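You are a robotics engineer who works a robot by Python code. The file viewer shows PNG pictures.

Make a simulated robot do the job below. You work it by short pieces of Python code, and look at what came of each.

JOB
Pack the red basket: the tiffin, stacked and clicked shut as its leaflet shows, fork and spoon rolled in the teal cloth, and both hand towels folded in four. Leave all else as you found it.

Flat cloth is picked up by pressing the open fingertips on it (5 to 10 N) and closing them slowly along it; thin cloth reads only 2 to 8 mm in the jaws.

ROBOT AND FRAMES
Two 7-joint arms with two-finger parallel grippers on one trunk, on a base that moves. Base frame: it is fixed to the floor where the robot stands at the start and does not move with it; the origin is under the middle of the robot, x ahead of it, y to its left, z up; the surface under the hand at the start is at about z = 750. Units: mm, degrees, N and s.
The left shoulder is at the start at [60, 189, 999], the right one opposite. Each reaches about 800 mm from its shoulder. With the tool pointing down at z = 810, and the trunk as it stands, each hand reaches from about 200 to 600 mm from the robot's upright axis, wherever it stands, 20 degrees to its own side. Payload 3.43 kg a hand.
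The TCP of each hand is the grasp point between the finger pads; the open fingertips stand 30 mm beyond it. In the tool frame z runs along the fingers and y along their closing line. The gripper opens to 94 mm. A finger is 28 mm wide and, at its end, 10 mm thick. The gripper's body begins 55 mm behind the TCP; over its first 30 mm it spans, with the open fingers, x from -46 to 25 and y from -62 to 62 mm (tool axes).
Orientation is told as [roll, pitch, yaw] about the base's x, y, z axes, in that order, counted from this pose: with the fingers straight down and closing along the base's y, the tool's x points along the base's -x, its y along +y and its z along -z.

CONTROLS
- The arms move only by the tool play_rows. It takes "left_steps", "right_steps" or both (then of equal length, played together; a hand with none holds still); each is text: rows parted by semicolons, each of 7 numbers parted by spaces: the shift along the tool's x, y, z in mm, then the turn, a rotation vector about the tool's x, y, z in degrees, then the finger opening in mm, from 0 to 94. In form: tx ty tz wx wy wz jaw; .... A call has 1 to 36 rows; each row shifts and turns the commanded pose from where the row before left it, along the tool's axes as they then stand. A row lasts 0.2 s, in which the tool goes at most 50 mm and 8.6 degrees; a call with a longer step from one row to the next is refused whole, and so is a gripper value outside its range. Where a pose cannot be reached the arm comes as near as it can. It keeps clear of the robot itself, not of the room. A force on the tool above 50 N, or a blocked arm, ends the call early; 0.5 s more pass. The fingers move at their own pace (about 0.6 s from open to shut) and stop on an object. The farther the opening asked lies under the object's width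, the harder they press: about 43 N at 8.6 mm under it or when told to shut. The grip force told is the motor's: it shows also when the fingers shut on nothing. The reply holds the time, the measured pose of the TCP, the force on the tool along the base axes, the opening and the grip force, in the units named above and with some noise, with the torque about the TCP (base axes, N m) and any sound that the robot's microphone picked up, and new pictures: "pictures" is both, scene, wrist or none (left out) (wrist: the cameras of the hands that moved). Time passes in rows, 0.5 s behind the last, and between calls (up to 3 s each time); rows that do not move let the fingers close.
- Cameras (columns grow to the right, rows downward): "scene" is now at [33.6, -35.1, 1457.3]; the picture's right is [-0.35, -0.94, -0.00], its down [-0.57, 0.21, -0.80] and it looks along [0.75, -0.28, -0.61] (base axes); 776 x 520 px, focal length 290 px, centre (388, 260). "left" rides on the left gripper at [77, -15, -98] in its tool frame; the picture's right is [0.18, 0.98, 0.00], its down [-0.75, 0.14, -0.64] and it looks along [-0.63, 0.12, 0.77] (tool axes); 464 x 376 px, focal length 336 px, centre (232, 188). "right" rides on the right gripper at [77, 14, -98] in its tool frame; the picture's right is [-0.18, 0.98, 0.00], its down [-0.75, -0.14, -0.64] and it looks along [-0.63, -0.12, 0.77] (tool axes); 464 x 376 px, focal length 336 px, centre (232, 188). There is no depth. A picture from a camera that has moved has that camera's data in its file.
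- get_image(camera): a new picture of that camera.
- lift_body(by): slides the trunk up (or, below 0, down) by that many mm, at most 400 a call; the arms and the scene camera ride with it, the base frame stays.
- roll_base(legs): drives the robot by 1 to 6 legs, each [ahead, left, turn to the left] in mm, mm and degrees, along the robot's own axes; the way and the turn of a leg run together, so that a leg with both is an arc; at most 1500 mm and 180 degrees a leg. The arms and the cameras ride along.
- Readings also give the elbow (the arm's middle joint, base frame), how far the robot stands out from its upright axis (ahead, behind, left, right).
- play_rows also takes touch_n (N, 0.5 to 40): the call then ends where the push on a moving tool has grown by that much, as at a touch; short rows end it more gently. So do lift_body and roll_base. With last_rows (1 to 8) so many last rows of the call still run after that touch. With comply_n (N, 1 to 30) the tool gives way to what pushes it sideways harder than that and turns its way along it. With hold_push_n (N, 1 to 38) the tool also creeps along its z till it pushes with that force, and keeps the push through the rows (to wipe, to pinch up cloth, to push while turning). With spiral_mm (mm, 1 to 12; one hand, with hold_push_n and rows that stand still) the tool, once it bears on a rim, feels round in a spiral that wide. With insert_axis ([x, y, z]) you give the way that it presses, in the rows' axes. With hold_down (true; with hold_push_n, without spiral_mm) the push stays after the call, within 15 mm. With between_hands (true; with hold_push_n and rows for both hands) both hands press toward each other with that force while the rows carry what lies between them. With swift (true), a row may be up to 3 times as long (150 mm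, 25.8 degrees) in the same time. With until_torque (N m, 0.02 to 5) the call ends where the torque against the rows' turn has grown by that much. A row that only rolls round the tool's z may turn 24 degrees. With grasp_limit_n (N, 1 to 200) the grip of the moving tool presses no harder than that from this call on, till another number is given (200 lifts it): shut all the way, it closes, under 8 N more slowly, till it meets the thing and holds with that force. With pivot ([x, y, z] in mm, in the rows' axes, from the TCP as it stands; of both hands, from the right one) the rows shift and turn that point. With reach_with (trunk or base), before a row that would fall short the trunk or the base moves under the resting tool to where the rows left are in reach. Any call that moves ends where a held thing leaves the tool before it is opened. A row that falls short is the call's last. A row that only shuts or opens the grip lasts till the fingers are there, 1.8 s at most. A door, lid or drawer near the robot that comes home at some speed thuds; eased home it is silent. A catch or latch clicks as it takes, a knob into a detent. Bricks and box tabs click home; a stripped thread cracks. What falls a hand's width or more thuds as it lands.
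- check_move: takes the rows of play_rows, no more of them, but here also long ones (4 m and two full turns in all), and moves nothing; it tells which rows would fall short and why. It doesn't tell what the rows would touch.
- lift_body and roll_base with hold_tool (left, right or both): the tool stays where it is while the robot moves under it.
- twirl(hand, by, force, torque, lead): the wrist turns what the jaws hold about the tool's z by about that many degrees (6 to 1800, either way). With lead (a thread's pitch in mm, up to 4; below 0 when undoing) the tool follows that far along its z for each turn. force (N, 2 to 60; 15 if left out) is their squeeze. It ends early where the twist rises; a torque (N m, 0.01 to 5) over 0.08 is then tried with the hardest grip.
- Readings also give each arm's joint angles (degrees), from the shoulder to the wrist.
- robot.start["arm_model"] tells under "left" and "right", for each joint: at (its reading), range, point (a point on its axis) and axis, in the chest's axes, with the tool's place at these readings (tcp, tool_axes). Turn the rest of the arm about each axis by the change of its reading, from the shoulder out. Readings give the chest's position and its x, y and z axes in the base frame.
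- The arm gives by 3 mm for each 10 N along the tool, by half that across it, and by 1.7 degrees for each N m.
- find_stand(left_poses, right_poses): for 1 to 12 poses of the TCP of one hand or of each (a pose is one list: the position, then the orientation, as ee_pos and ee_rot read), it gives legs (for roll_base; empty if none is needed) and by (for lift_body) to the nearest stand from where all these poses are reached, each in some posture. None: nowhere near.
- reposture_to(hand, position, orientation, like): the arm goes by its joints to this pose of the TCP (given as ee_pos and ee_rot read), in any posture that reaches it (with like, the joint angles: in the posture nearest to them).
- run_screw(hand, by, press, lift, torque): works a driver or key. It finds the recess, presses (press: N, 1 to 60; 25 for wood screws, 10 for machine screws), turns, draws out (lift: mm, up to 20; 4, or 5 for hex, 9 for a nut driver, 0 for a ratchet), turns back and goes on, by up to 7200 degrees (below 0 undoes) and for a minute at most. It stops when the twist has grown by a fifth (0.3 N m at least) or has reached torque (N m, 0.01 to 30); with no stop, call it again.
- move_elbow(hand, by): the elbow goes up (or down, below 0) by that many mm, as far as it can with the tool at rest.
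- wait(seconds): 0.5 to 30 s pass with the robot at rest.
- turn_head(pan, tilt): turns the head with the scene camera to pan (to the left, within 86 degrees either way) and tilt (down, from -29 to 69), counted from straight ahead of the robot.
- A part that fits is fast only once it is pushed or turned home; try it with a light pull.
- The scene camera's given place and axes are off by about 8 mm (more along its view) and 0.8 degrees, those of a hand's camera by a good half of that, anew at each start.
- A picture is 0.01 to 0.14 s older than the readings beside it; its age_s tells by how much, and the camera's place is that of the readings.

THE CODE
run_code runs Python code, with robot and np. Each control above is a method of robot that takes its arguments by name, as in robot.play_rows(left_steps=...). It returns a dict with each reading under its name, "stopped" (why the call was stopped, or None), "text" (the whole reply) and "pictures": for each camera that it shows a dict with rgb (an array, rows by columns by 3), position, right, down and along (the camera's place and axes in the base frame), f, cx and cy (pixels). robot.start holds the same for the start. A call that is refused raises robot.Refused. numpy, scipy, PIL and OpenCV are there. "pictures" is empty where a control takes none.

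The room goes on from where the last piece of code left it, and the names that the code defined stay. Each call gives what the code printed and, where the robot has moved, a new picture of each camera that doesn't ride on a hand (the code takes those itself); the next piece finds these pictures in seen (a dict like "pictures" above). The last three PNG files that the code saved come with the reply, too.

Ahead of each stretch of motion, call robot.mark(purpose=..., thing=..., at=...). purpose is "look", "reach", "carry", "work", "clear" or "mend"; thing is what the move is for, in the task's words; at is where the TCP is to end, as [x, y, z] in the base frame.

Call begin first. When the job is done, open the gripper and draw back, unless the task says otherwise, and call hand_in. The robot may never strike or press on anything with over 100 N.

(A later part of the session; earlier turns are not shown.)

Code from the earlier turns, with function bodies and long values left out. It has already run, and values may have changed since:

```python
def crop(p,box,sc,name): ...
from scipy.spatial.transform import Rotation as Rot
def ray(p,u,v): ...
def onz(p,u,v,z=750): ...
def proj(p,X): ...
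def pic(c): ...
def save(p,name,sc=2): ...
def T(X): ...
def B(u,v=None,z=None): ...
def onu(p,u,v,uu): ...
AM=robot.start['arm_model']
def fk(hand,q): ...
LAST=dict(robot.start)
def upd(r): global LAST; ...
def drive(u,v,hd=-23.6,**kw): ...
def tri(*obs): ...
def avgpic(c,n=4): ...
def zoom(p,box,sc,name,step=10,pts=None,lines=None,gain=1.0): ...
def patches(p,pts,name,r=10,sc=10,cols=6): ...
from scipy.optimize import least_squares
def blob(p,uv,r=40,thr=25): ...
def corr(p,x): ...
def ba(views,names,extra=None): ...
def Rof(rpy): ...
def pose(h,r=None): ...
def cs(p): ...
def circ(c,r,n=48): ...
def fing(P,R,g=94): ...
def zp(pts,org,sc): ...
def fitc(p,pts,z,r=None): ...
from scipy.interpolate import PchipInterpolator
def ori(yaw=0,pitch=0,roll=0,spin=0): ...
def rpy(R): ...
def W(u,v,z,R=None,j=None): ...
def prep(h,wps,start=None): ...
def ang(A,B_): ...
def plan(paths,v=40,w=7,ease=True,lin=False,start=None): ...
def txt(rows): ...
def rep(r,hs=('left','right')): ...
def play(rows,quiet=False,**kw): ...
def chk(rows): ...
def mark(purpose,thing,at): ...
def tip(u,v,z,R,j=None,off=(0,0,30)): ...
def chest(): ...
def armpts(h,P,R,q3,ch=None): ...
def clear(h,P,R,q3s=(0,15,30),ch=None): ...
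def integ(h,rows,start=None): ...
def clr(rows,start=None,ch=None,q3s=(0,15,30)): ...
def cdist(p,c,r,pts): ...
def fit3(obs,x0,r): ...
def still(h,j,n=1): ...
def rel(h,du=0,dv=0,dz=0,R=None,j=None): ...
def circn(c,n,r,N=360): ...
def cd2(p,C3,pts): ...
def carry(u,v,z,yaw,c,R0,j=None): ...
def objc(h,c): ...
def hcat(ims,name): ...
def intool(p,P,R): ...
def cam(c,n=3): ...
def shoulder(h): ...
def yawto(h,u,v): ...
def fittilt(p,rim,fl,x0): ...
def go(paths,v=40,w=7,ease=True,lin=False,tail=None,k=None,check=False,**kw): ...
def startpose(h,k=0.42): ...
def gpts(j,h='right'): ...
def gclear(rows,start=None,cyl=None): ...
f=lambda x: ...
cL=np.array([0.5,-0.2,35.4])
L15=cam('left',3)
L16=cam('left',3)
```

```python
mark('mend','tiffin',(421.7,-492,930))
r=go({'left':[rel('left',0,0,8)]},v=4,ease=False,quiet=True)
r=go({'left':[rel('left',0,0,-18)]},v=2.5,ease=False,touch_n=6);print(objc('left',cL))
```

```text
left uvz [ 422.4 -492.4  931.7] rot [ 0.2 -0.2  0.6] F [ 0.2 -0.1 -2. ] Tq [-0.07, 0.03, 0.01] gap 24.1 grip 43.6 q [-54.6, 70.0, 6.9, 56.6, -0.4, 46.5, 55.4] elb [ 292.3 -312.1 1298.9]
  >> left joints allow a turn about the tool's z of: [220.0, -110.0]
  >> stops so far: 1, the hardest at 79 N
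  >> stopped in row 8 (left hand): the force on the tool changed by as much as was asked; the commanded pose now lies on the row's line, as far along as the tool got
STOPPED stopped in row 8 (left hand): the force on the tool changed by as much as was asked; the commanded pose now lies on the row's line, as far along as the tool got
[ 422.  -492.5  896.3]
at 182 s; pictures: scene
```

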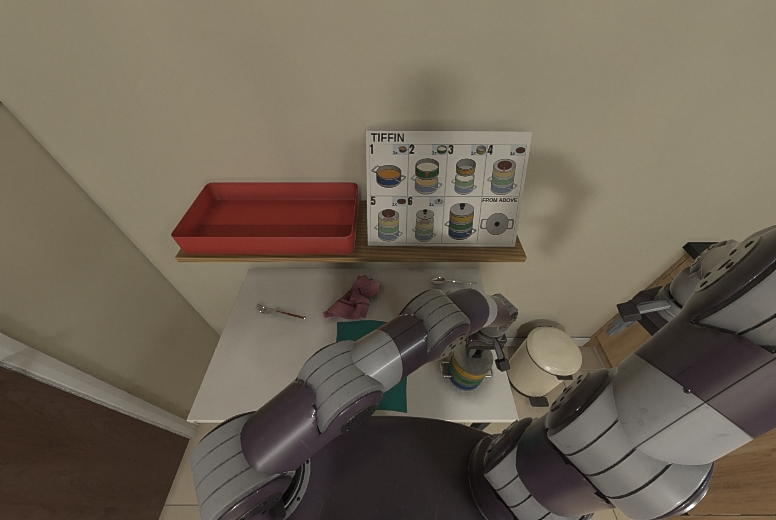

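```python
r=play(still('left',32,1),quiet=True)
for Fp in(16,25,34):
    r=play(still('left',32,6),hold_push_n=Fp)
    if 'heard' in r['text']: break
print(objc('left',cL))
```

```text
left uvz [ 422.5 -493.5  930.8] rot [ 0.  -0.3  0.6] F [-0.8  1.  15.7] Tq [0.08, 0.12, 0.0] gap 32.0 grip 0.1 q [-54.5, 70.7, 6.6, 55.7, -0.3, 46.8, 55.2] elb [ 293.3 -311.6 1295.8]
  >> left_mean force: [-0.21, 1.01, 13.68]
  >> right_mean force: [-0.15, -0.05, 0.08]
  >> left joints allow a turn about the tool's z of: [220.0, -110.0]
  >> stops so far: 1, the hardest at 79 N
left uvz [ 422.  -493.2  930. ] rot [-0.2 -0.3  0.6] F [-1.4  5.4 25.1] Tq [-0.03, 0.19, 0.0] gap 31.7 grip 0.0 q [-54.5, 71.1, 6.5, 55.4, -0.1, 46.7, 55.1] elb [ 293.8 -312.3 1294. ]
  >> left_mean force: [0.62, 4.21, 23.1]
  >> right_mean force: [-0.19, 0.07, 0.09]
  >> left joints allow a turn about the tool's z of: [220.0, -110.0]
  >> stops so far: 1, the hardest at 79 N
left uvz [ 422.  -493.2  930. ] rot [-0.2 -0.4  0.6] F [-2.4  5.1 35.2] Tq [0.11, 0.25, 0.01] gap 31.7 grip 0.0 q [-54.5, 71.3, 6.5, 55.1, -0.2, 46.8, 55.2] elb [ 293.8 -312.4 1293. ]
  >> left_mean force: [0.89, 7.06, 32.45]
  >> right_mean force: [-0.21, 0.17, 0.03]
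  >> left joints allow a turn about the tool's z of: [220.0, -110.0]
  >> stops so far: 1, the hardest at 79 N
[ 421.8 -493.5  894.6]
at 187 s; pictures: scene
```

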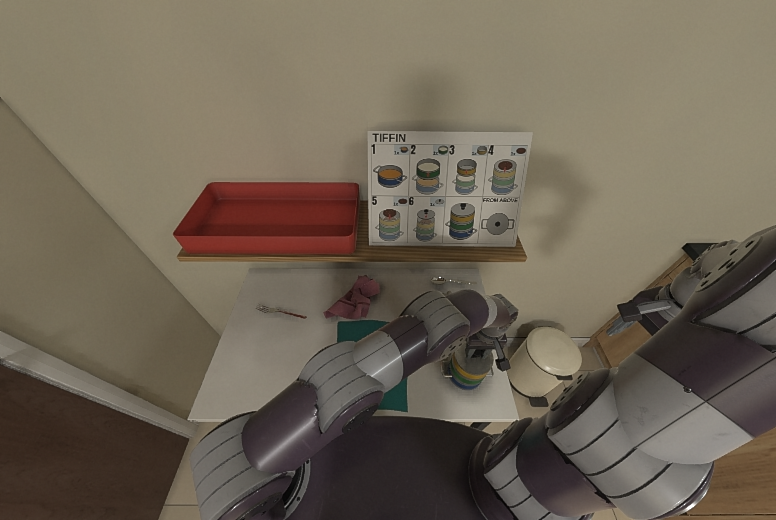

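```python
P,R=pose('left');d=R.T@B(-1.2,3,0)/4
r=play({'left':[[d[0],d[1],0,0,0,0,32]]*4+[[0]*6+[32]]*4},hold_push_n=37)
```

```text
left uvz [ 421.9 -493.   930. ] rot [-0.4 -0.6  0.6] F [ 1.4 -0.9 37.2] Tq [0.1, 0.21, 0.0] gap 31.7 grip 0.0 q [-54.5, 70.6, 6.9, 56.0, -0.3, 45.9, 55.2] elb [ 293.3 -311.6 1296. ]
  >> left_mean force: [0.87, -0.75, 37.02]
  >> right_mean force: [-0.18, 0.17, 0.02]
  >> left joints allow a turn about the tool's z of: [220.0, -110.0]
  >> stops so far: 1, the hardest at 79 N
at 189 s; pictures: scene
```

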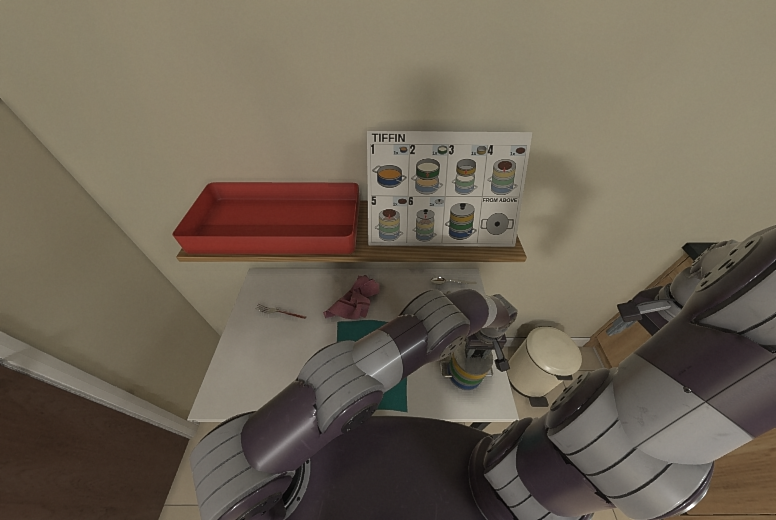

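```python
r=go({'left':[rel('left',0,0,15)]},v=7,ease=False,tail=[None,None])
```

```text
left uvz [ 422.  -490.3  930.1] rot [-0.3 -0.3  0.7] F [ 1.  -1.8  5.5] Tq [-0.16, 0.03, 0.04] gap 32.3 grip 1.1 q [-54.3, 69.3, 7.7, 57.4, 0.0, 45.1, 54.9] elb [ 293.1 -310.7 1301. ]
  >> left_mean force: [-0.71, -2.36, 5.67]
  >> right_mean force: [-0.03, 0.16, 0.25]
  >> left joints allow a turn about the tool's z of: [220.0, -110.0]
  >> stops so far: 1, the hardest at 79 N
at 190 s; pictures: scene
```

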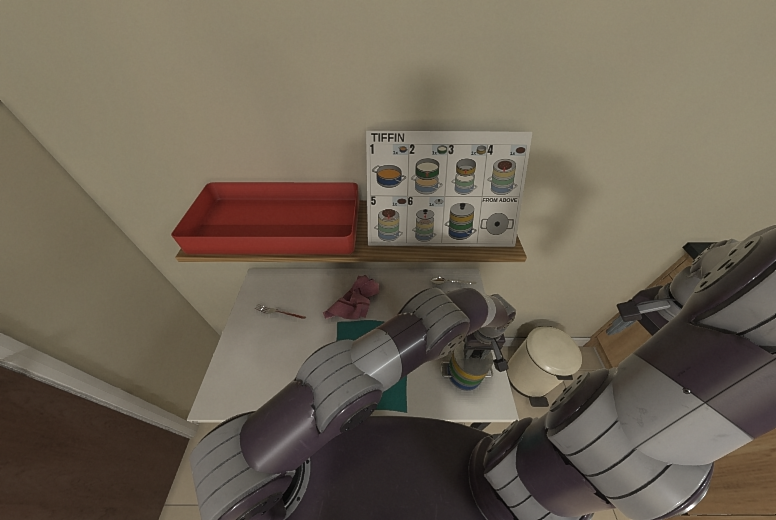

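```python
r=go({'left':[rel('left',0.2,-3.8,3)]},v=3,ease=False,tail=[0])
r=go({'left':[rel('left',0,0,9)]},v=3,ease=False,tail=[None]*3)
zoom(cam('scene',4),(425,320,515,400),10,'b.png',gain=1.6)
```

```text
left uvz [ 421.2 -492.3  930.3] rot [ 0.  -0.2  0.6] F [0.4 1.7 2.5] Tq [-0.15, 0.05, 0.0] gap 24.1 grip 43.0 q [-54.6, 70.0, 7.2, 56.4, -0.2, 46.2, 55.3] elb [ 292.6 -312.2 1297.9]
  >> left joints allow a turn about the tool's z of: [220.0, -110.0]
  >> stops so far: 1, the hardest at 79 N
left uvz [ 421.  -492.3  938.1] rot [ 0.3 -0.1  0.6] F [ 0.2 -0.1 -4.8] Tq [-0.0, 0.03, 0.0] gap 24.1 grip 43.2 q [-54.7, 68.7, 7.3, 57.3, -0.4, 46.7, 55.5] elb [ 290.7 -310.7 1305. ]
  >> left_mean force: [0.19, -0.06, -4.63]
  >> right_mean force: [-0.07, 0.11, 0.21]
  >> left joints allow a turn about the tool's z of: [220.0, -110.0]
  >> stops so far: 1, the hardest at 79 N
at 193 s; pictures: scene, b.png
```

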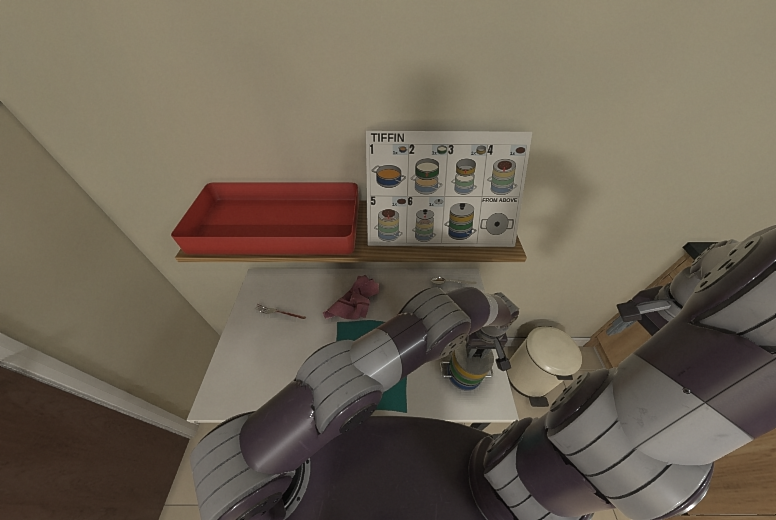

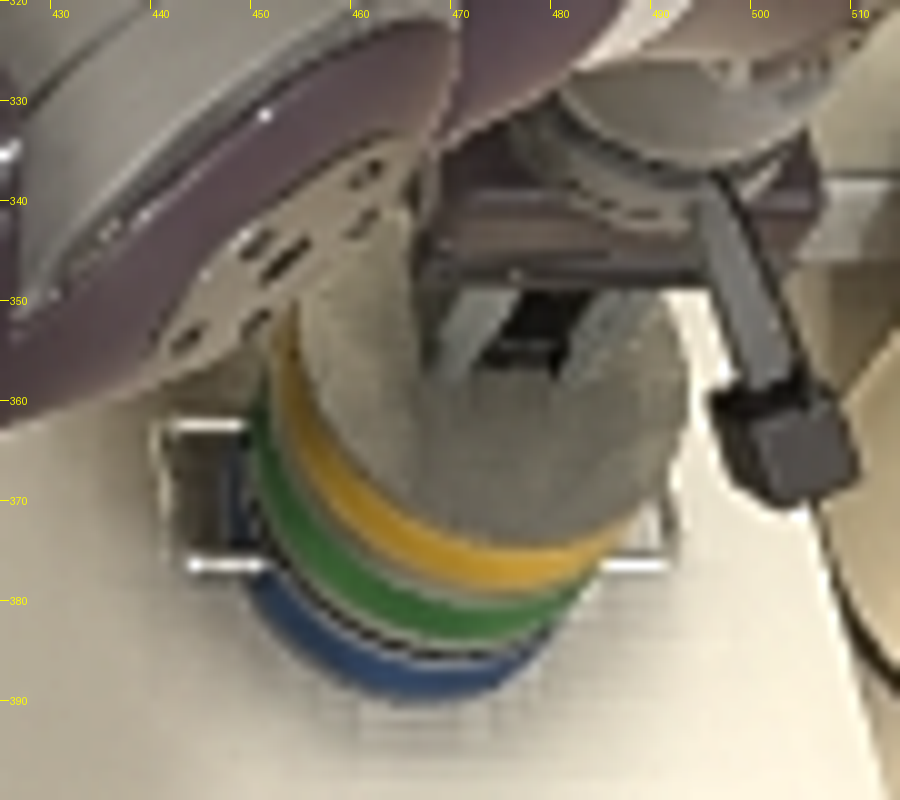

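```python
P0=T(pose('left')[0])
r=go({'left':[rel('left',0,0,42)]},v=14,quiet=True,tail=[None])
r=go({'left':[W(421.4,-492.5,941,pose('left')[1])]},v=14)
r=go({'left':[W(421.4,-492.5,924,pose('left')[1])]},v=2.5,ease=False,touch_n=6);print(objc('left',cL))
```

```text
left uvz [ 421.2 -492.8  940.6] rot [ 0.2 -0.2  0.6] F [ 0.   0.2 -4.5] Tq [-0.04, 0.01, 0.01] gap 24.1 grip 42.9 q [-54.7, 68.3, 7.5, 57.2, -0.3, 47.0, 55.5] elb [ 290.7 -310.8 1306. ]
  >> left joints allow a turn about the tool's z of: [220.0, -110.0]
  >> stops so far: 1, the hardest at 79 N
left uvz [ 420.9 -492.6  931.8] rot [ 0.2 -0.1  0.6] F [ 0.2  0.1 -2.3] Tq [-0.02, 0.05, 0.0] gap 24.1 grip 42.8 q [-54.7, 69.6, 7.6, 56.3, -0.3, 46.4, 55.4] elb [ 292.1 -311.  1298.8]
  >> left joints allow a turn about the tool's z of: [220.0, -110.0]
  >> stops so far: 1, the hardest at 79 N
  >> stopped in row 6 (left hand): the force on the tool changed by as much as was asked; the commanded pose now lies on the row's line, as far along as the tool got
STOPPED stopped in row 6 (left hand): the force on the tool changed by as much as was asked; the commanded pose now lies on the row's line, as far along as the tool got
[ 420.5 -492.7  896.4]
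at 197 s; pictures: scene
```

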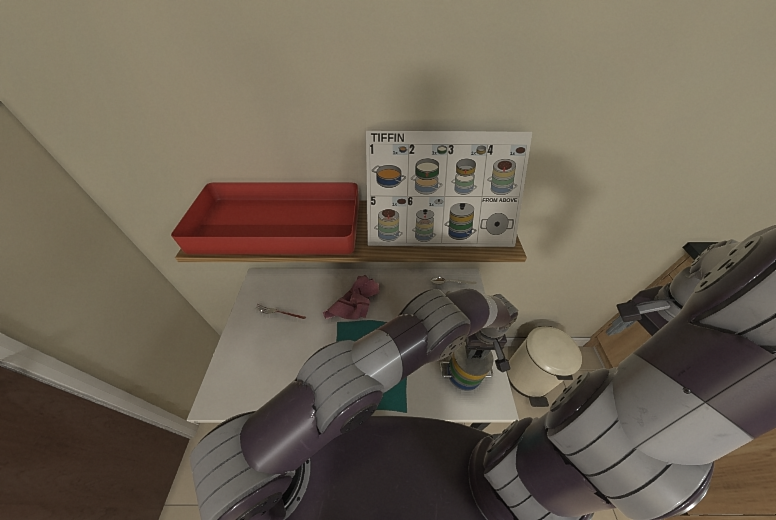

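```python
r=play(still('left',32,1),quiet=True)
for Fp,sh in((16,0.6),(25,1.3),(35,1.2)):
    P,R=pose('left');d=R.T@B(-0.3*sh,sh,0)/3
    r=play({'left':[[d[0],d[1],0,0,0,0,32]]*3+[[0]*6+[32]]*3},hold_push_n=Fp)
    if 'heard' in r['text']: break
print(objc('left',cL))
```

```text
left uvz [ 421.3 -493.6  930.8] rot [ 0.  -0.2  0.6] F [-0.3  0.6 15.9] Tq [0.05, 0.1, 0.0] gap 32.0 grip 0.1 q [-54.6, 70.3, 7.3, 55.5, -0.2, 46.7, 55.3] elb [ 292.5 -312.  1295.9]
  >> left_mean force: [-0.06, 0.71, 15.98]
  >> right_mean force: [-0.17, 0.13, 0.12]
  >> left joints allow a turn about the tool's z of: [220.0, -110.0]
  >> stops so far: 1, the hardest at 79 N
left uvz [ 420.9 -493.   929.9] rot [-0.3 -0.3  0.6] F [ 0.1  0.  24.5] Tq [0.0, 0.07, 0.02] gap 31.7 grip 0.0 q [-54.6, 70.1, 7.6, 55.8, -0.1, 46.1, 55.2] elb [ 292.5 -312.  1295.9]
  >> left_mean force: [0.17, 0.12, 24.57]
  >> right_mean force: [-0.1, 0.05, 0.1]
  >> left joints allow a turn about the tool's z of: [220.0, -110.0]
  >> stops so far: 1, the hardest at 79 N
left uvz [ 420.8 -492.9  929.9] rot [-0.3 -0.5  0.6] F [-0.6  0.7 34.6] Tq [0.08, 0.1, 0.01] gap 31.7 grip 0.1 q [-54.6, 70.3, 7.5, 55.5, -0.2, 46.1, 55.3] elb [ 292.4 -312.  1294.9]
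  >> left_mean force: [-0.32, 0.84, 34.53]
  >> right_mean force: [-0.18, 0.1, 0.12]
  >> left joints allow a turn about the tool's z of: [220.0, -110.0]
  >> stops so far: 1, the hardest at 79 N
[ 420.7 -493.3  894.5]
at 202 s; pictures: scene
```

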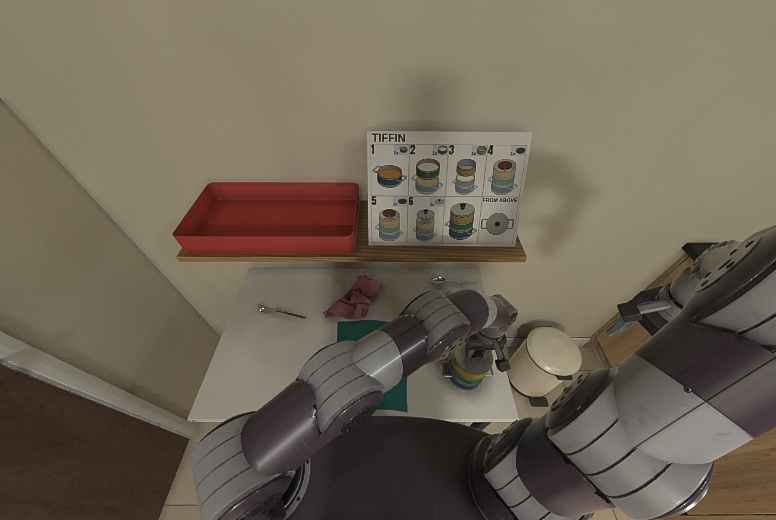

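```python
L17=cam('left',4)
hcat([zoom(L15,(100,0,160,70),7,None,step=10,gain=1.5),zoom(L15,(310,10,370,80),7,None,step=10,gain=1.5)],'a.png')
hcat([zoom(L17,(100,0,160,70),7,None,step=10,gain=1.5),zoom(L17,(310,10,370,80),7,None,step=10,gain=1.5)],'b.png')
Sx=cam('scene',8);zoom(Sx,(435,345,505,398),14,'c.png',gain=1.6)
```

```text
at 202 s; pictures: a.png, b.png, c.png
```

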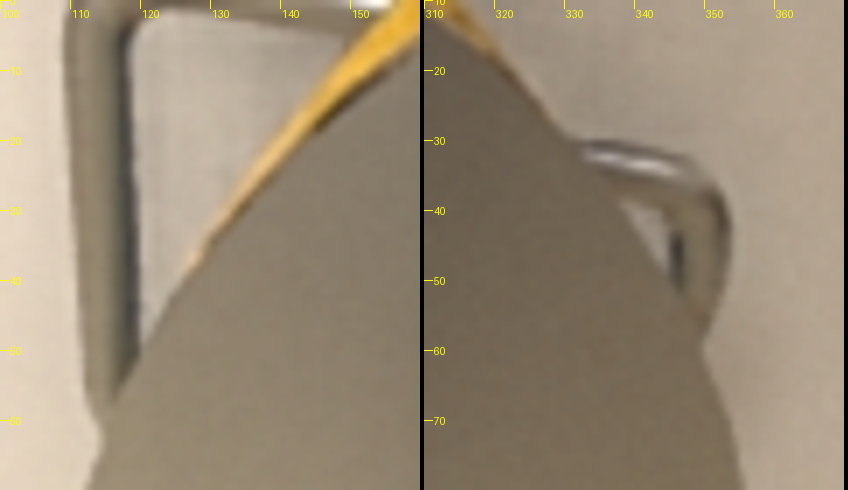

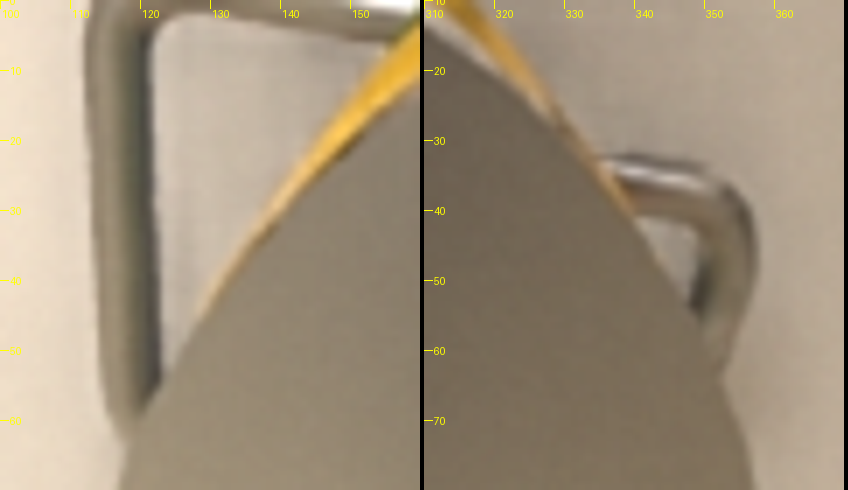

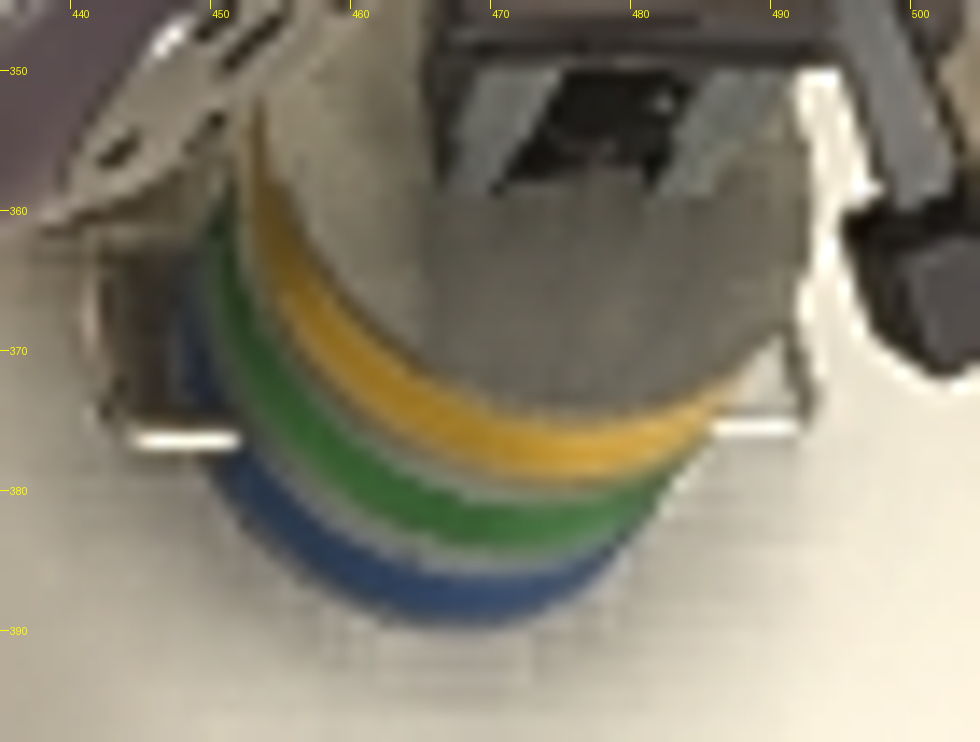

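```python
def P_(x,y,o): return zp([(x,y)],o,7)[0]
oL=(100,0);oR=(310-424/7,10)
for nm,p,hl,hr,yb in [('before',L15,[(65,150),(82,380),(250,22)],[(732,245),(640,143)],[(365,15),(300,105),(230,200)]+[]),('now',L17,[(88,150),(102,380),(250,20)],[(758,255),(660,154)],[(400,15),(325,110),(255,205)])]:
    print(nm,[T(onz(p,*P_(*q,oL),797))[:2] for q in hl],[T(onz(p,*P_(*q,oR),797))[:2] for q in hr])
yb15=zp([(365,15),(300,105),(230,200)],oL,7)+zp([(465,5),(515,70),(560,125)],oR,7)
yb17=zp([(400,15),(325,110),(255,205)],oL,7)+zp([(482,5),(530,72),(600,160)],oR,7)
lid15=zp([(400,62),(320,125),(200,260),(100,450)],oL,7)+zp([(440,28),(520,90),(620,200),(735,450)],oR,7)
lid17=zp([(400,105),(320,180),(200,315),(125,460)],oL,7)+zp([(440,38),(520,95),(630,215),(750,460)],oR,7)
for nm,p,yb,ld in(('before',L15,yb15,lid15),('now',L17,yb17,lid17)):
    print(nm,'band',least_squares(lambda x:cdist(p,[x[0],x[1],858],55,yb),[422,-494],diff_step=1e-4).x,'lid',least_squares(lambda x:cdist(p,[x[0],x[1],895.5],55,ld),[422,-494],diff_step=1e-4).x)
```

```text
before [array([ 418.2, -576.6]), array([ 439.1, -575.8]), array([ 404.3, -560. ])] [array([ 401.8, -417.2]), array([ 395. , -429.3])]
now [array([ 416.3, -573.1]), array([ 437.1, -572.3]), array([ 402.6, -558.7])] [array([ 399.5, -414.2]), array([ 392.9, -426.9])]
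before band [ 420.9 -495.8] lid [ 422.  -494.6]
now band [ 419.3 -493. ] lid [ 420.8 -492.1]
at 202 s; pictures: none, as the robot has not moved
```

```python
r=go({'left':[rel('left',0.8,-2.6,17)]},v=7,ease=False,tail=[0])
r=go({'left':[rel('left',0,0,9)]},v=3,ease=False,tail=[None]*3)
zoom(cam('scene',4),(425,320,515,400),10,'b.png',gain=1.6)
```

```text
left uvz [ 421.1 -492.4  930.4] rot [-0.1 -0.1  0.6] F [-0.2  0.9  2.3] Tq [-0.19, 0.01, 0.01] gap 24.1 grip 43.0 q [-54.6, 69.6, 7.9, 56.2, -0.1, 46.1, 55.2] elb [ 291.8 -311.2 1298. ]
  >> left joints allow a turn about the tool's z of: [220.0, -110.0]
  >> stops so far: 1, the hardest at 79 N
left uvz [ 421.  -492.8  936.7] rot [ 0.4 -0.1  0.6] F [ 0.3  0.1 -4.5] Tq [-0.03, 0.03, 0.0] gap 24.1 grip 42.7 q [-54.7, 68.9, 7.7, 56.5, -0.4, 47.0, 55.5] elb [ 291.3 -311.5 1303. ]
  >> left_mean force: [0.23, 0.01, -4.52]
  >> right_mean force: [-0.13, -0.04, 0.11]
  >> left joints allow a turn about the tool's z of: [220.0, -110.0]
  >> stops so far: 1, the hardest at 79 N
at 204 s; pictures: scene, b.png
```

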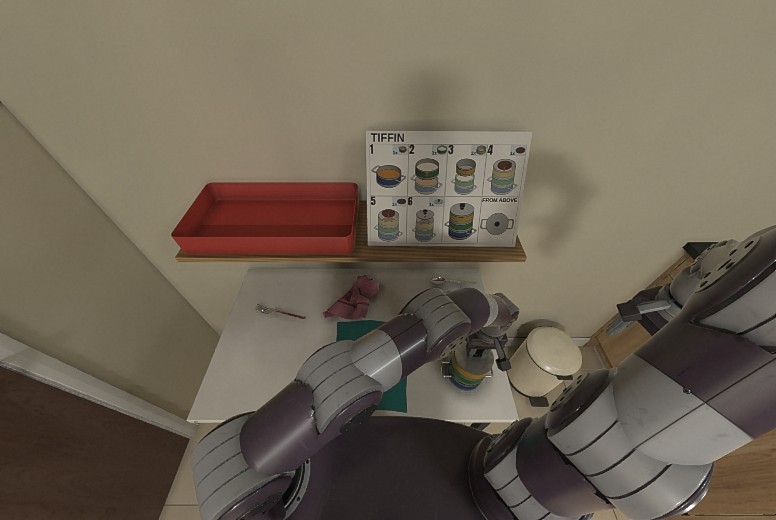

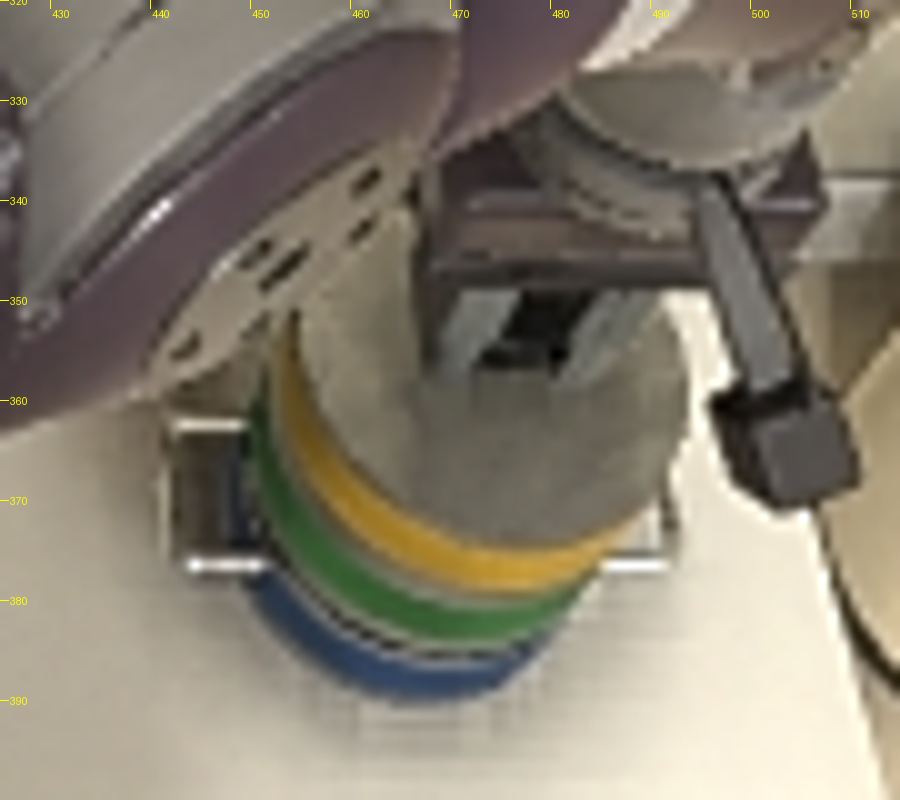

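```python
Rk=pose('left')[1]
r=go({'left':[W(421,-492.8,960,Rk),W(415,-470,1030,Rk)]},v=[12,22],check=True,tail=[None,None],quiet=True)
L18=cam('left',3);zoom(L18,(0,0,464,376),2.5,'a.png',step=20,gain=1.4)
zoom(cam('scene',6),(425,310,525,400),10,'b.png',gain=1.6);rep(r,['left'])
```

```text
left clear min 130 at row 1 of 7, end 136; wrist dist max 541
left uvz [ 415.2 -469.6 1031.7] rot [ 0.4 -0.1  0.6] F [-0.2 -0.1 -4.7] Tq [-0.01, -0.03, 0.0] gap 24.1 grip 42.9 q [-53.7, 51.9, 9.3, 69.1, -0.4, 49.9, 54.5] elb [ 277.5 -283.5 1386. ]
  >> left_mean force: [-0.05, 0.11, -4.12]
  >> right_mean force: [-0.12, -0.06, 0.05]
  >> left joints allow a turn about the tool's z of: [220.0, -110.0]
  >> stops so far: 1, the hardest at 79 N
at 206 s; pictures: scene, a.png, b.png
```

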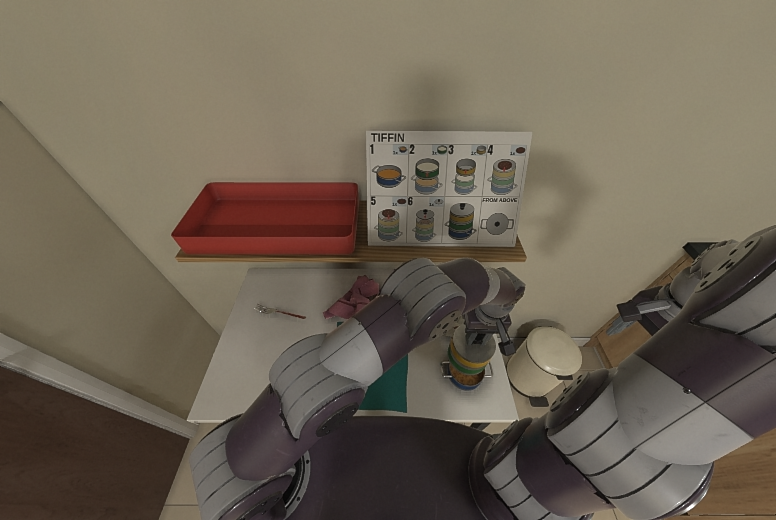

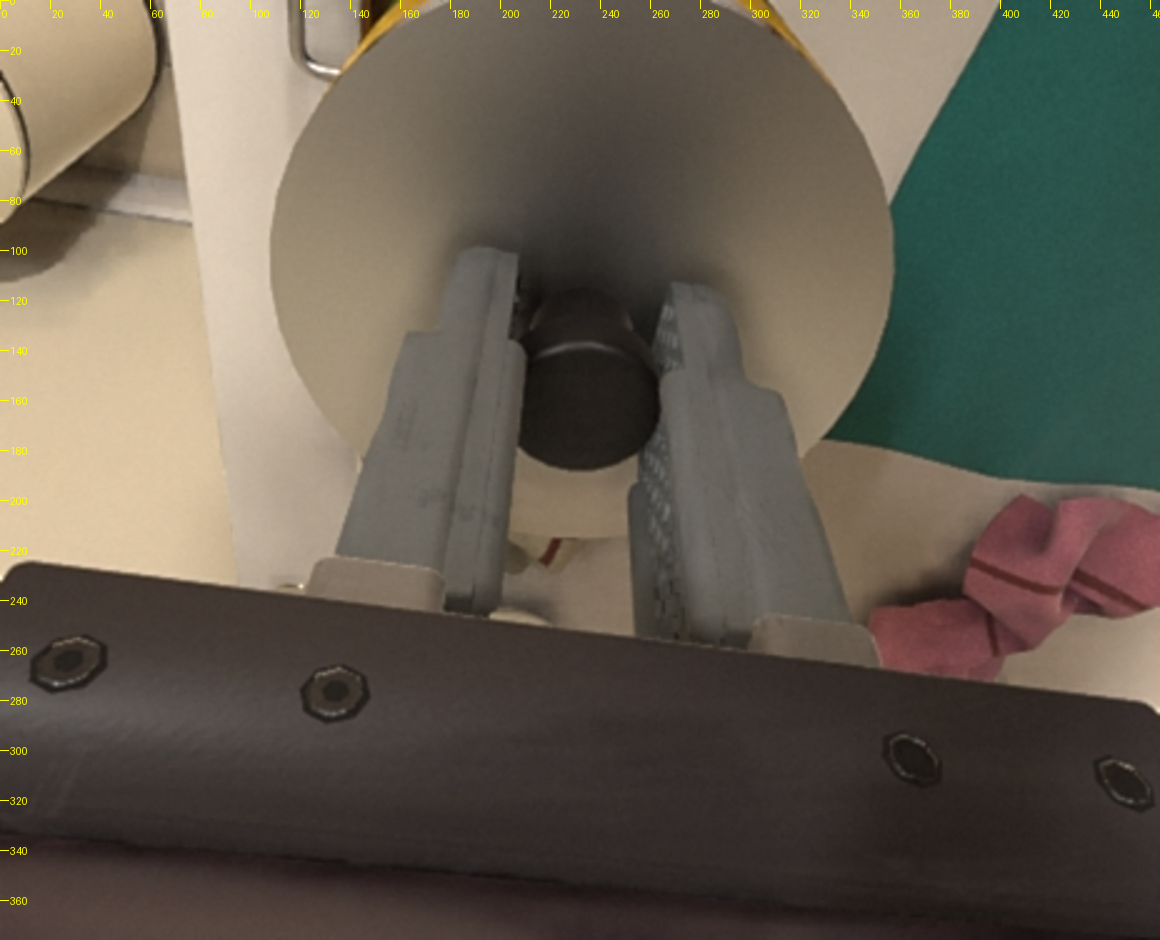

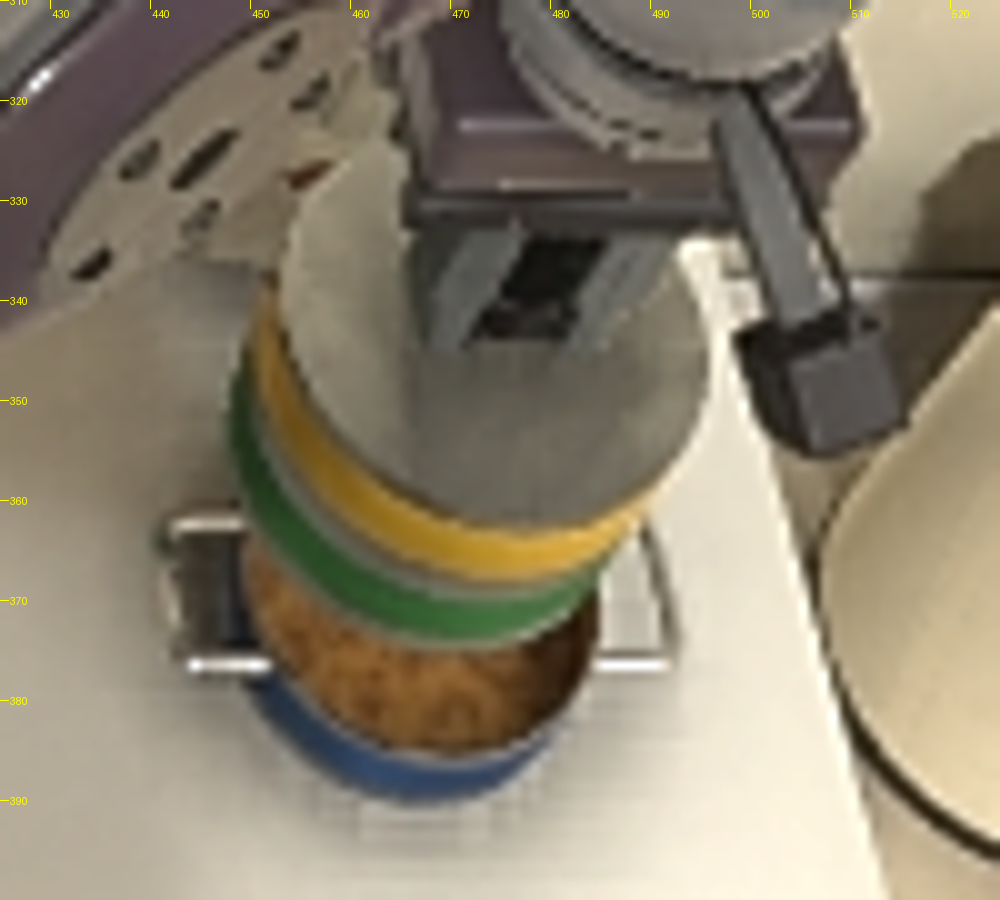

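```python
r=go({'left':[W(420.7,-492.5,965,Rk),W(420.7,-492.5,941,Rk)]},v=[22,10])
r=go({'left':[W(420.7,-492.5,924,Rk)]},v=2.5,ease=False,touch_n=6);print(objc('left',cL))
P,R=pose('left');d=R.T@B(-0.8,2.6,0)/5
r=play({'left':[[d[0],d[1],0,0,0,0,0]]*5+[[0]*7]*5},hold_push_n=38)
```

```text
left uvz [ 420.5 -492.9  940.8] rot [ 0.4 -0.1  0.6] F [-0.  -0.2 -4.2] Tq [0.0, -0.01, 0.01] gap 24.1 grip 43.6 q [-54.8, 67.9, 8.4, 56.5, -0.4, 47.2, 55.6] elb [ 290.6 -310.7 1305.9]
  >> left joints allow a turn about the tool's z of: [220.0, -110.0]
  >> stops so far: 1, the hardest at 79 N
left uvz [ 421.  -492.8  932. ] rot [ 0.3 -0.1  0.6] F [ 0.1  0.3 -2.6] Tq [-0.09, 0.0, 0.0] gap 24.1 grip 43.3 q [-54.7, 69.3, 8.5, 55.5, -0.4, 46.8, 55.5] elb [ 291.  -311.6 1298.2]
  >> left joints allow a turn about the tool's z of: [220.0, -110.0]
  >> stops so far: 1, the hardest at 79 N
  >> stopped in row 6 (left hand): the force on the tool changed by as much as was asked; the commanded pose now lies on the row's line, as far along as the tool got
STOPPED stopped in row 6 (left hand): the force on the tool changed by as much as was asked; the commanded pose now lies on the row's line, as far along as the tool got
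[ 420.6 -492.8  896.6]
left uvz [ 420.7 -491.9  930.1] rot [-0.3 -0.3  0.5] F [ 0.2  6.  33.1] Tq [-0.04, 0.19, -0.03] gap 24.1 grip 42.8 q [-54.5, 69.9, 8.4, 54.9, -0.1, 46.4, 55.1] elb [ 292.5 -312.1 1295. ]
  >> left_mean force: [1.98, 5.67, 33.73]
  >> right_mean force: [-0.08, 0.08, -0.1]
  >> left joints allow a turn about the tool's z of: [220.0, -110.0]
  >> stops so far: 1, the hardest at 79 N
at 212 s; pictures: scene
```

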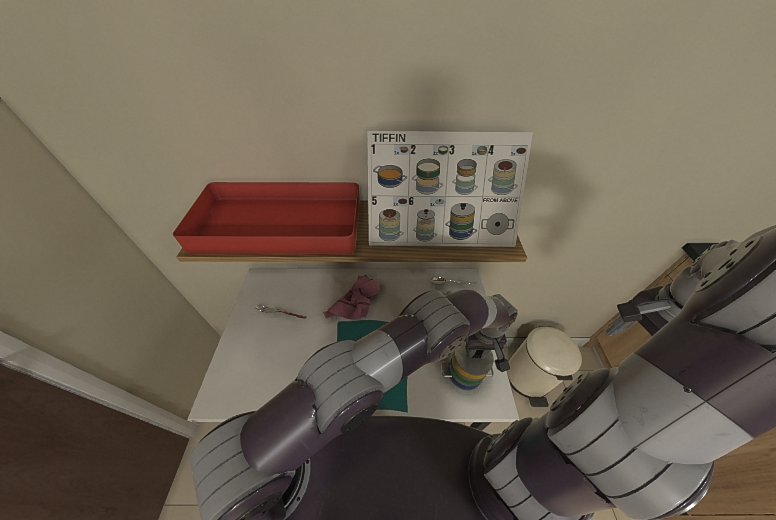

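```python
r=go({'left':[rel('left',0,2.5,-4.5)]},v=1.3,ease=False,tail=[None]*4)
```

```text
left uvz [ 420.6 -491.7  930. ] rot [-0.5 -0.4  0.5] F [ 0.8  0.4 39.7] Tq [0.01, 0.29, -0.04] gap 24.1 grip 42.8 q [-54.4, 69.6, 8.7, 55.3, 0.0, 45.9, 54.9] elb [ 292.8 -310.9 1296. ]
  >> left_mean force: [1.02, 0.05, 39.81]
  >> right_mean force: [-0.05, 0.11, -0.19]
  >> left joints allow a turn about the tool's z of: [220.0, -110.0]
  >> stops so far: 1, the hardest at 79 N
at 214 s; pictures: scene
```

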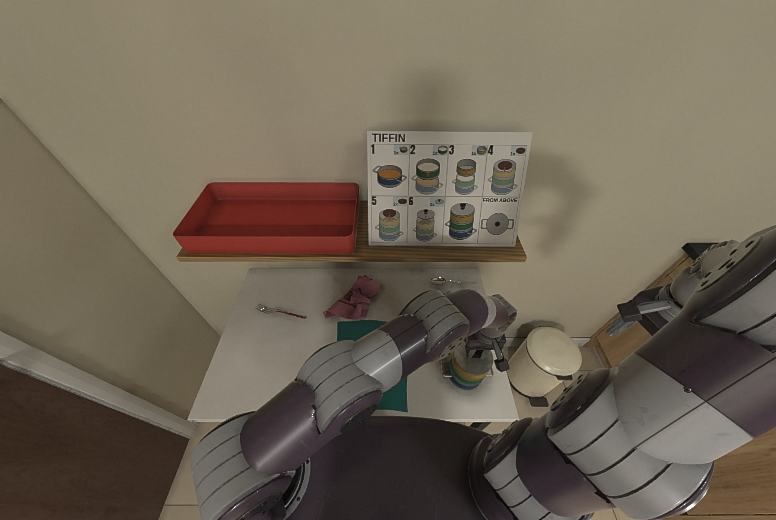

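```python
r=go({'left':[rel('left',-0.3,0.6,-3.2)]},v=1.1,ease=False,tail=[None]*4)
```

```text
left uvz [ 420.6 -491.7  930. ] rot [-0.5 -0.4  0.5] F [ 0.6  1.6 45.7] Tq [0.07, 0.32, -0.03] gap 24.1 grip 43.4 q [-54.4, 69.8, 8.6, 55.0, 0.0, 46.1, 54.9] elb [ 292.9 -310.6 1295.1]
  >> left_mean force: [1.25, 1.21, 45.89]
  >> right_mean force: [-0.05, 0.1, -0.17]
  >> left joints allow a turn about the tool's z of: [220.0, -110.0]
  >> stops so far: 1, the hardest at 79 N
at 215 s; pictures: scene
```

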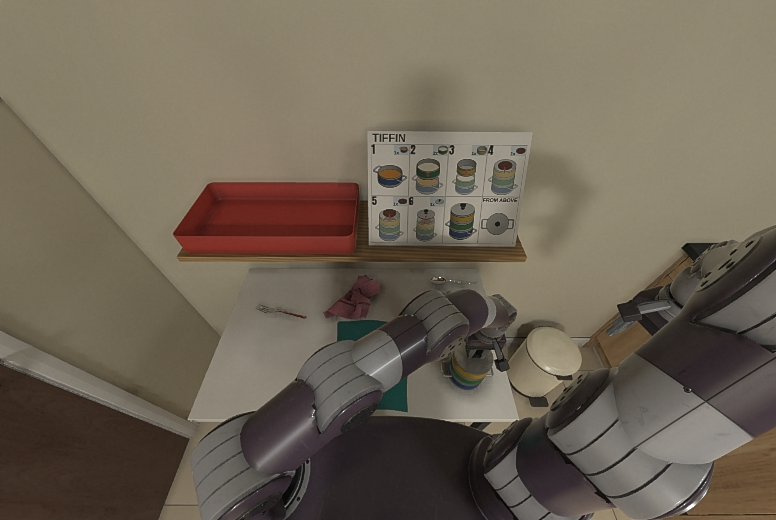

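```python
def fkw(h,q,ch=None):
    C,A=ch or chest();Pp,Rt=fk(h,q);return C+Pp@A.T,A@Rt
def ik(h,P,R,q0,ch=None,wq=0.02):
    lo,hi=np.array(AM[h]['range']).T;q0=np.clip(np.array(q0,float),lo+.5,hi-.5)
    def f(q):
        Pp,Rt=fkw(h,q,ch);return np.r_[Pp[-1]-P,3*Rot.from_matrix(Rt.T@R).as_rotvec(degrees=True),wq*(q-q0)]
    s_=least_squares(f,q0,bounds=(lo,hi));return s_.x,float(np.linalg.norm(s_.fun[:6]))
SC=np.array([421.1,-487.0])
def chord(yaw,pit,back,z=832):
    R=ori(yaw,pit);a=np.array([np.cos(np.radians(yaw)),np.sin(np.radians(yaw))]);c=SC-back*a
    return tip(c[0],c[1],z,R,None,off=(-13.5,0,30))
q0=LAST['right_joint angles']
for yaw,pit in[(0,62),(20,62),(40,62),(40,55),(-25,60)]:
    P,R,_=chord(yaw,pit,29)
    sols=[ik('right',P,R,[40,60,30,110,a,b_,c_]) for a,b_,c_ in[(0,-50,0),(80,-50,-30),(-80,-50,30),(90,40,0),(-90,40,0)]]
    print(yaw,pit,[(np.round(q).astype(int).tolist(),round(e,1)) for q,e in sols if e<3][:2])
    Q=T(P+gpts(94)@R.T);print('   low',Q[:,2].min(),'body gap',np.hypot(np.maximum(0,np.hypot(*(Q[48:,:2]-SC).T)-55),np.maximum(0,Q[48:,2]-892)).min())
```

```text
0 62 [([37, 79, 51, 96, -33, -100, -26], 0.0), ([37, 80, 49, 97, -33, -100, -26], 0.0)]
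   low 785.7746779308893 body gap 34.870087870634876
20 62 [([58, 78, 38, 98, -65, -73, -35], 0.0), ([58, 82, 32, 102, -64, -74, -36], 0.0)]
   low 785.7746779308892 body gap 34.87008787063486
40 62 [([59, 80, 25, 94, -88, -61, -22], 0.0), ([59, 83, 19, 99, -88, -61, -23], 0.0)]
   low 785.7746779308892 body gap 34.87008787063486
40 55 [([56, 75, 26, 100, -82, -55, -25], 0.0), ([56, 79, 19, 104, -81, -56, -26], 0.0)]
   low 804.9875331535698 body gap 29.338873839467457
-25 60 [([-27, 77, 48, 98, 43, -90, 33], 0.0), ([-27, 75, 52, 95, 43, -89, 32], 0.0)]
   low 791.2061166704663 body gap 33.119762084191755
at 215 s; pictures: none, as the robot has not moved
```

```python
def jpath(h,qs,n=8,ch=None):
    qs=np.array(qs,float);s_=np.r_[0,np.cumsum(np.linalg.norm(np.diff(qs,axis=0),axis=1))]
    f=PchipInterpolator(s_,qs);out=[]
    for t in np.linspace(0,s_[-1],n+1)[1:]:
        Pp,Rt=fkw(h,f(t),ch);u_,_,vt=np.linalg.svd(Rt);out.append((Pp[-1],u_@vt,None))
    return out
CYL=[[421,-487,55,892],[421,-487,85,797],[421,-492,75,1100],[345,-506,30,1060]]
Ppre,Rpre,_=chord(40,55,29+55)
qp,e=ik('right',Ppre,Rpre,[56,75,26,100,-82,-55,-25]);print(qp,e)
wps=jpath('right',[q0,(np.array(q0)+qp)/2+[12,0,0,0,0,0,0],qp],10);wps[-1]=(Ppre,Rpre,94)
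print(np.array([T(w[0]) for w in wps]))
rows=plan({'right':wps},v=45,w=8);gclear(rows,cyl=CYL[:2]);gclear(rows,cyl=[[421,-492,75,1100]]);clr(rows);r=chk(rows)
```

```text
[ 68.3  75.7  23.4  99.2 -94.7 -51.2 -22.4] 0.004607968146826132
[[ 290.6 -757.8 1160.2]
 [ 259.8 -804.4 1117.4]
 [ 237.5 -835.8 1072.5]
 [ 230.3 -850.5 1025. ]
 [ 241.9 -846.1  976. ]
 [ 265.8 -821.5  928.5]
 [ 290.4 -778.2  886.4]
 [ 312.2 -717.5  854.6]
 [ 327.4 -643.3  837.6]
 [ 332.  -561.8  838.1]]
right gap to stack per row [314, 314, 319, 327, 336, 331, 321, 308, 293, 269, 244, 218, 193, 164, 131, 97, 66, 42, 30, 28] lowest 805
right gap to stack per row [146, 167, 183, 195, 217, 232, 242, 244, 236, 219, 202, 183, 162, 140, 119, 98, 66, 38, 21, 16] lowest 805
right clear min 284 at row 0 of 20, end 321; wrist dist max 383
20 rows: every row is in reach
at 215 s; pictures: scene
```

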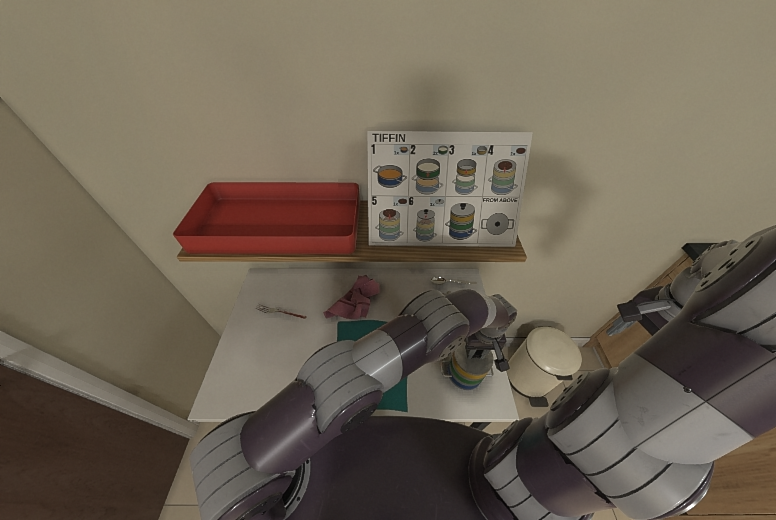

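```python
mark('mend','green tiffin tier',T(chord(40,55,29)[0]))
r=go({'left':[rel('left',0.5,-2.2,9,j=32)]},v=3,ease=False,tail=[None,None])
Ppre,Rpre,_=chord(40,55,29+80)
qp,e=ik('right',Ppre,Rpre,qp)
wps=jpath('right',[q0,(np.array(q0)+qp)/2+[8,0,0,0,0,0,0],qp],10);wps[-1]=(Ppre,Rpre,94);wps[4]=(wps[4][0],wps[4][1],94)
rows=plan({'right':wps},v=42,w=8);gclear(rows,cyl=CYL[:2]);c=chk(rows)
if 'every' in c['text']:
    r=play(rows);rep(r,['left'])
    R19=cam('right',3);zoom(R19,(0,0,464,376),2.5,'a.png',step=20,gain=1.3,lines=[proj(R19,circ((SC[0],SC[1],z_),55)) for z_ in(801.5,844.5)])
```

```text
left uvz [ 420.9 -493.8  929.9] rot [-0.4 -0.5  0.8] F [ 1.3 -2.7 30. ] Tq [0.19, 0.12, -0.02] gap 32.7 grip 2.1 q [-54.6, 69.6, 8.7, 55.2, -0.2, 45.9, 55.6] elb [ 291.9 -310.9 1296. ]
  >> left_mean force: [-0.25, -2.51, 29.87]
  >> right_mean force: [-0.06, -0.01, 0.08]
  >> left joints allow a turn about the tool's z of: [220.0, -110.0]
  >> stops so far: 1, the hardest at 79 N
right gap to stack per row [314, 313, 316, 323, 331, 327, 319, 307, 289, 271, 246, 218, 189, 159, 130, 101, 76, 60, 50, 47] lowest 805
20 rows: every row is in reach
right uvz [ 314.6 -578.1  836.8] rot [  0.  -55.1  39.9] F [0.  0.4 0.4] Tq [-0.07, 0.03, -0.03] gap 94.1 grip 0.1 q [73.4, 80.6, 13.4, 104.4, -99.5, -49.7, -22.4] elb [ 201.1 -735.  1223. ]
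  >> right joints allow a turn about the tool's z of: [190.0, -150.0]
  >> stops so far: 1, the hardest at 79 N
left uvz [ 420.9 -493.7  929.9] rot [-0.3 -0.6  0.8] F [ 1.2 -2.1 30.4] Tq [0.18, 0.12, -0.02] gap 32.7 grip 1.3 q [-54.6, 69.5, 8.7, 55.2, -0.3, 45.9, 55.6] elb [ 291.9 -310.9 1296. ]
  >> right joints allow a turn about the tool's z of: [190.0, -150.0]
  >> stops so far: 1, the hardest at 79 N
at 222 s; pictures: scene, a.png
```

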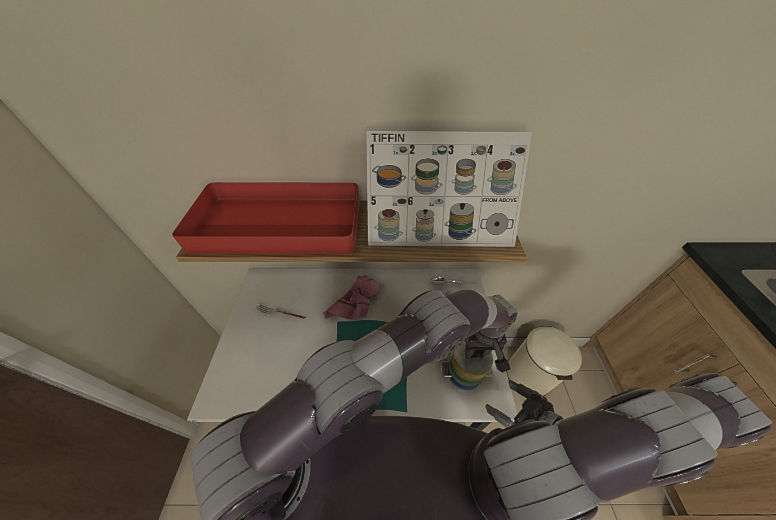

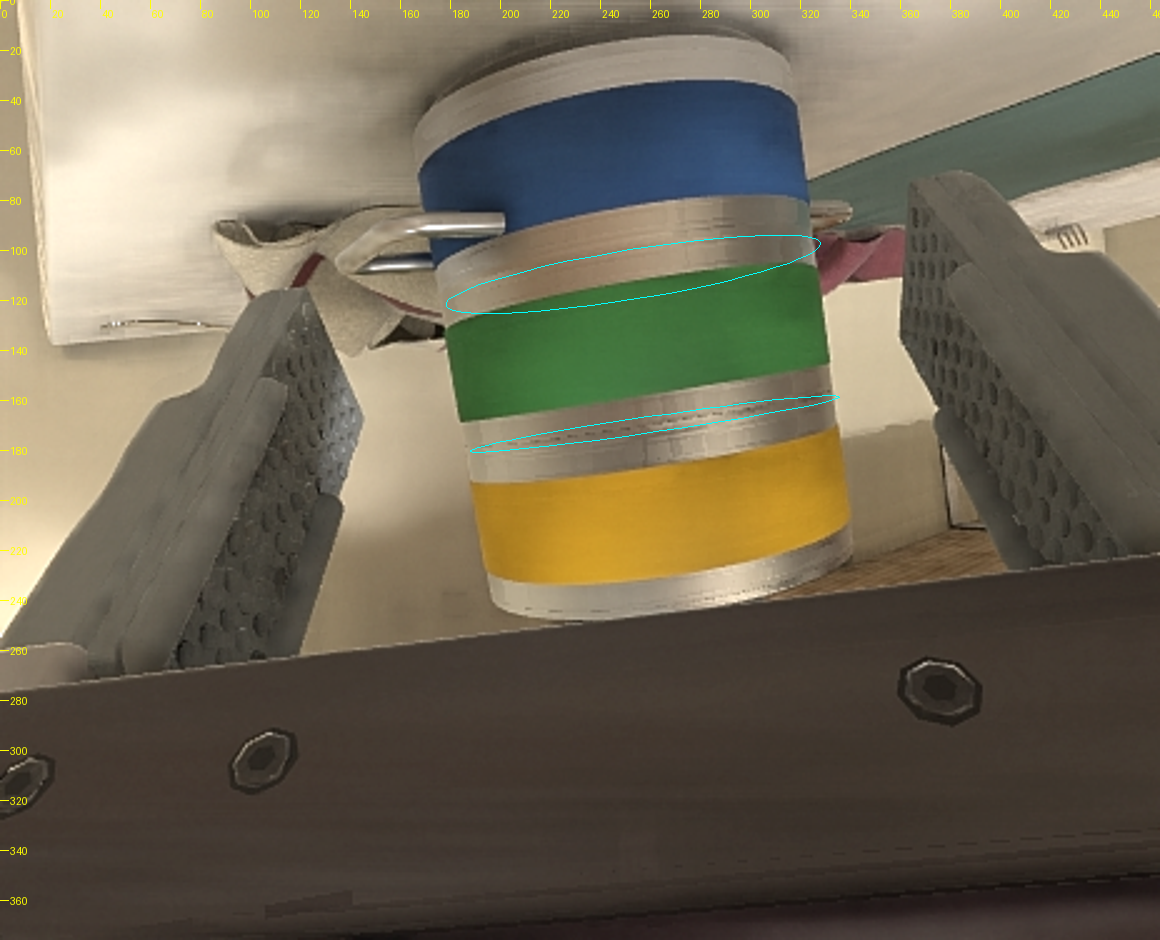

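```python
R19=cam('right',8);zoom(R19,(160,60,350,255),6,'a.png',step=10,gain=1.4)
```

```text
at 222 s; pictures: a.png
```

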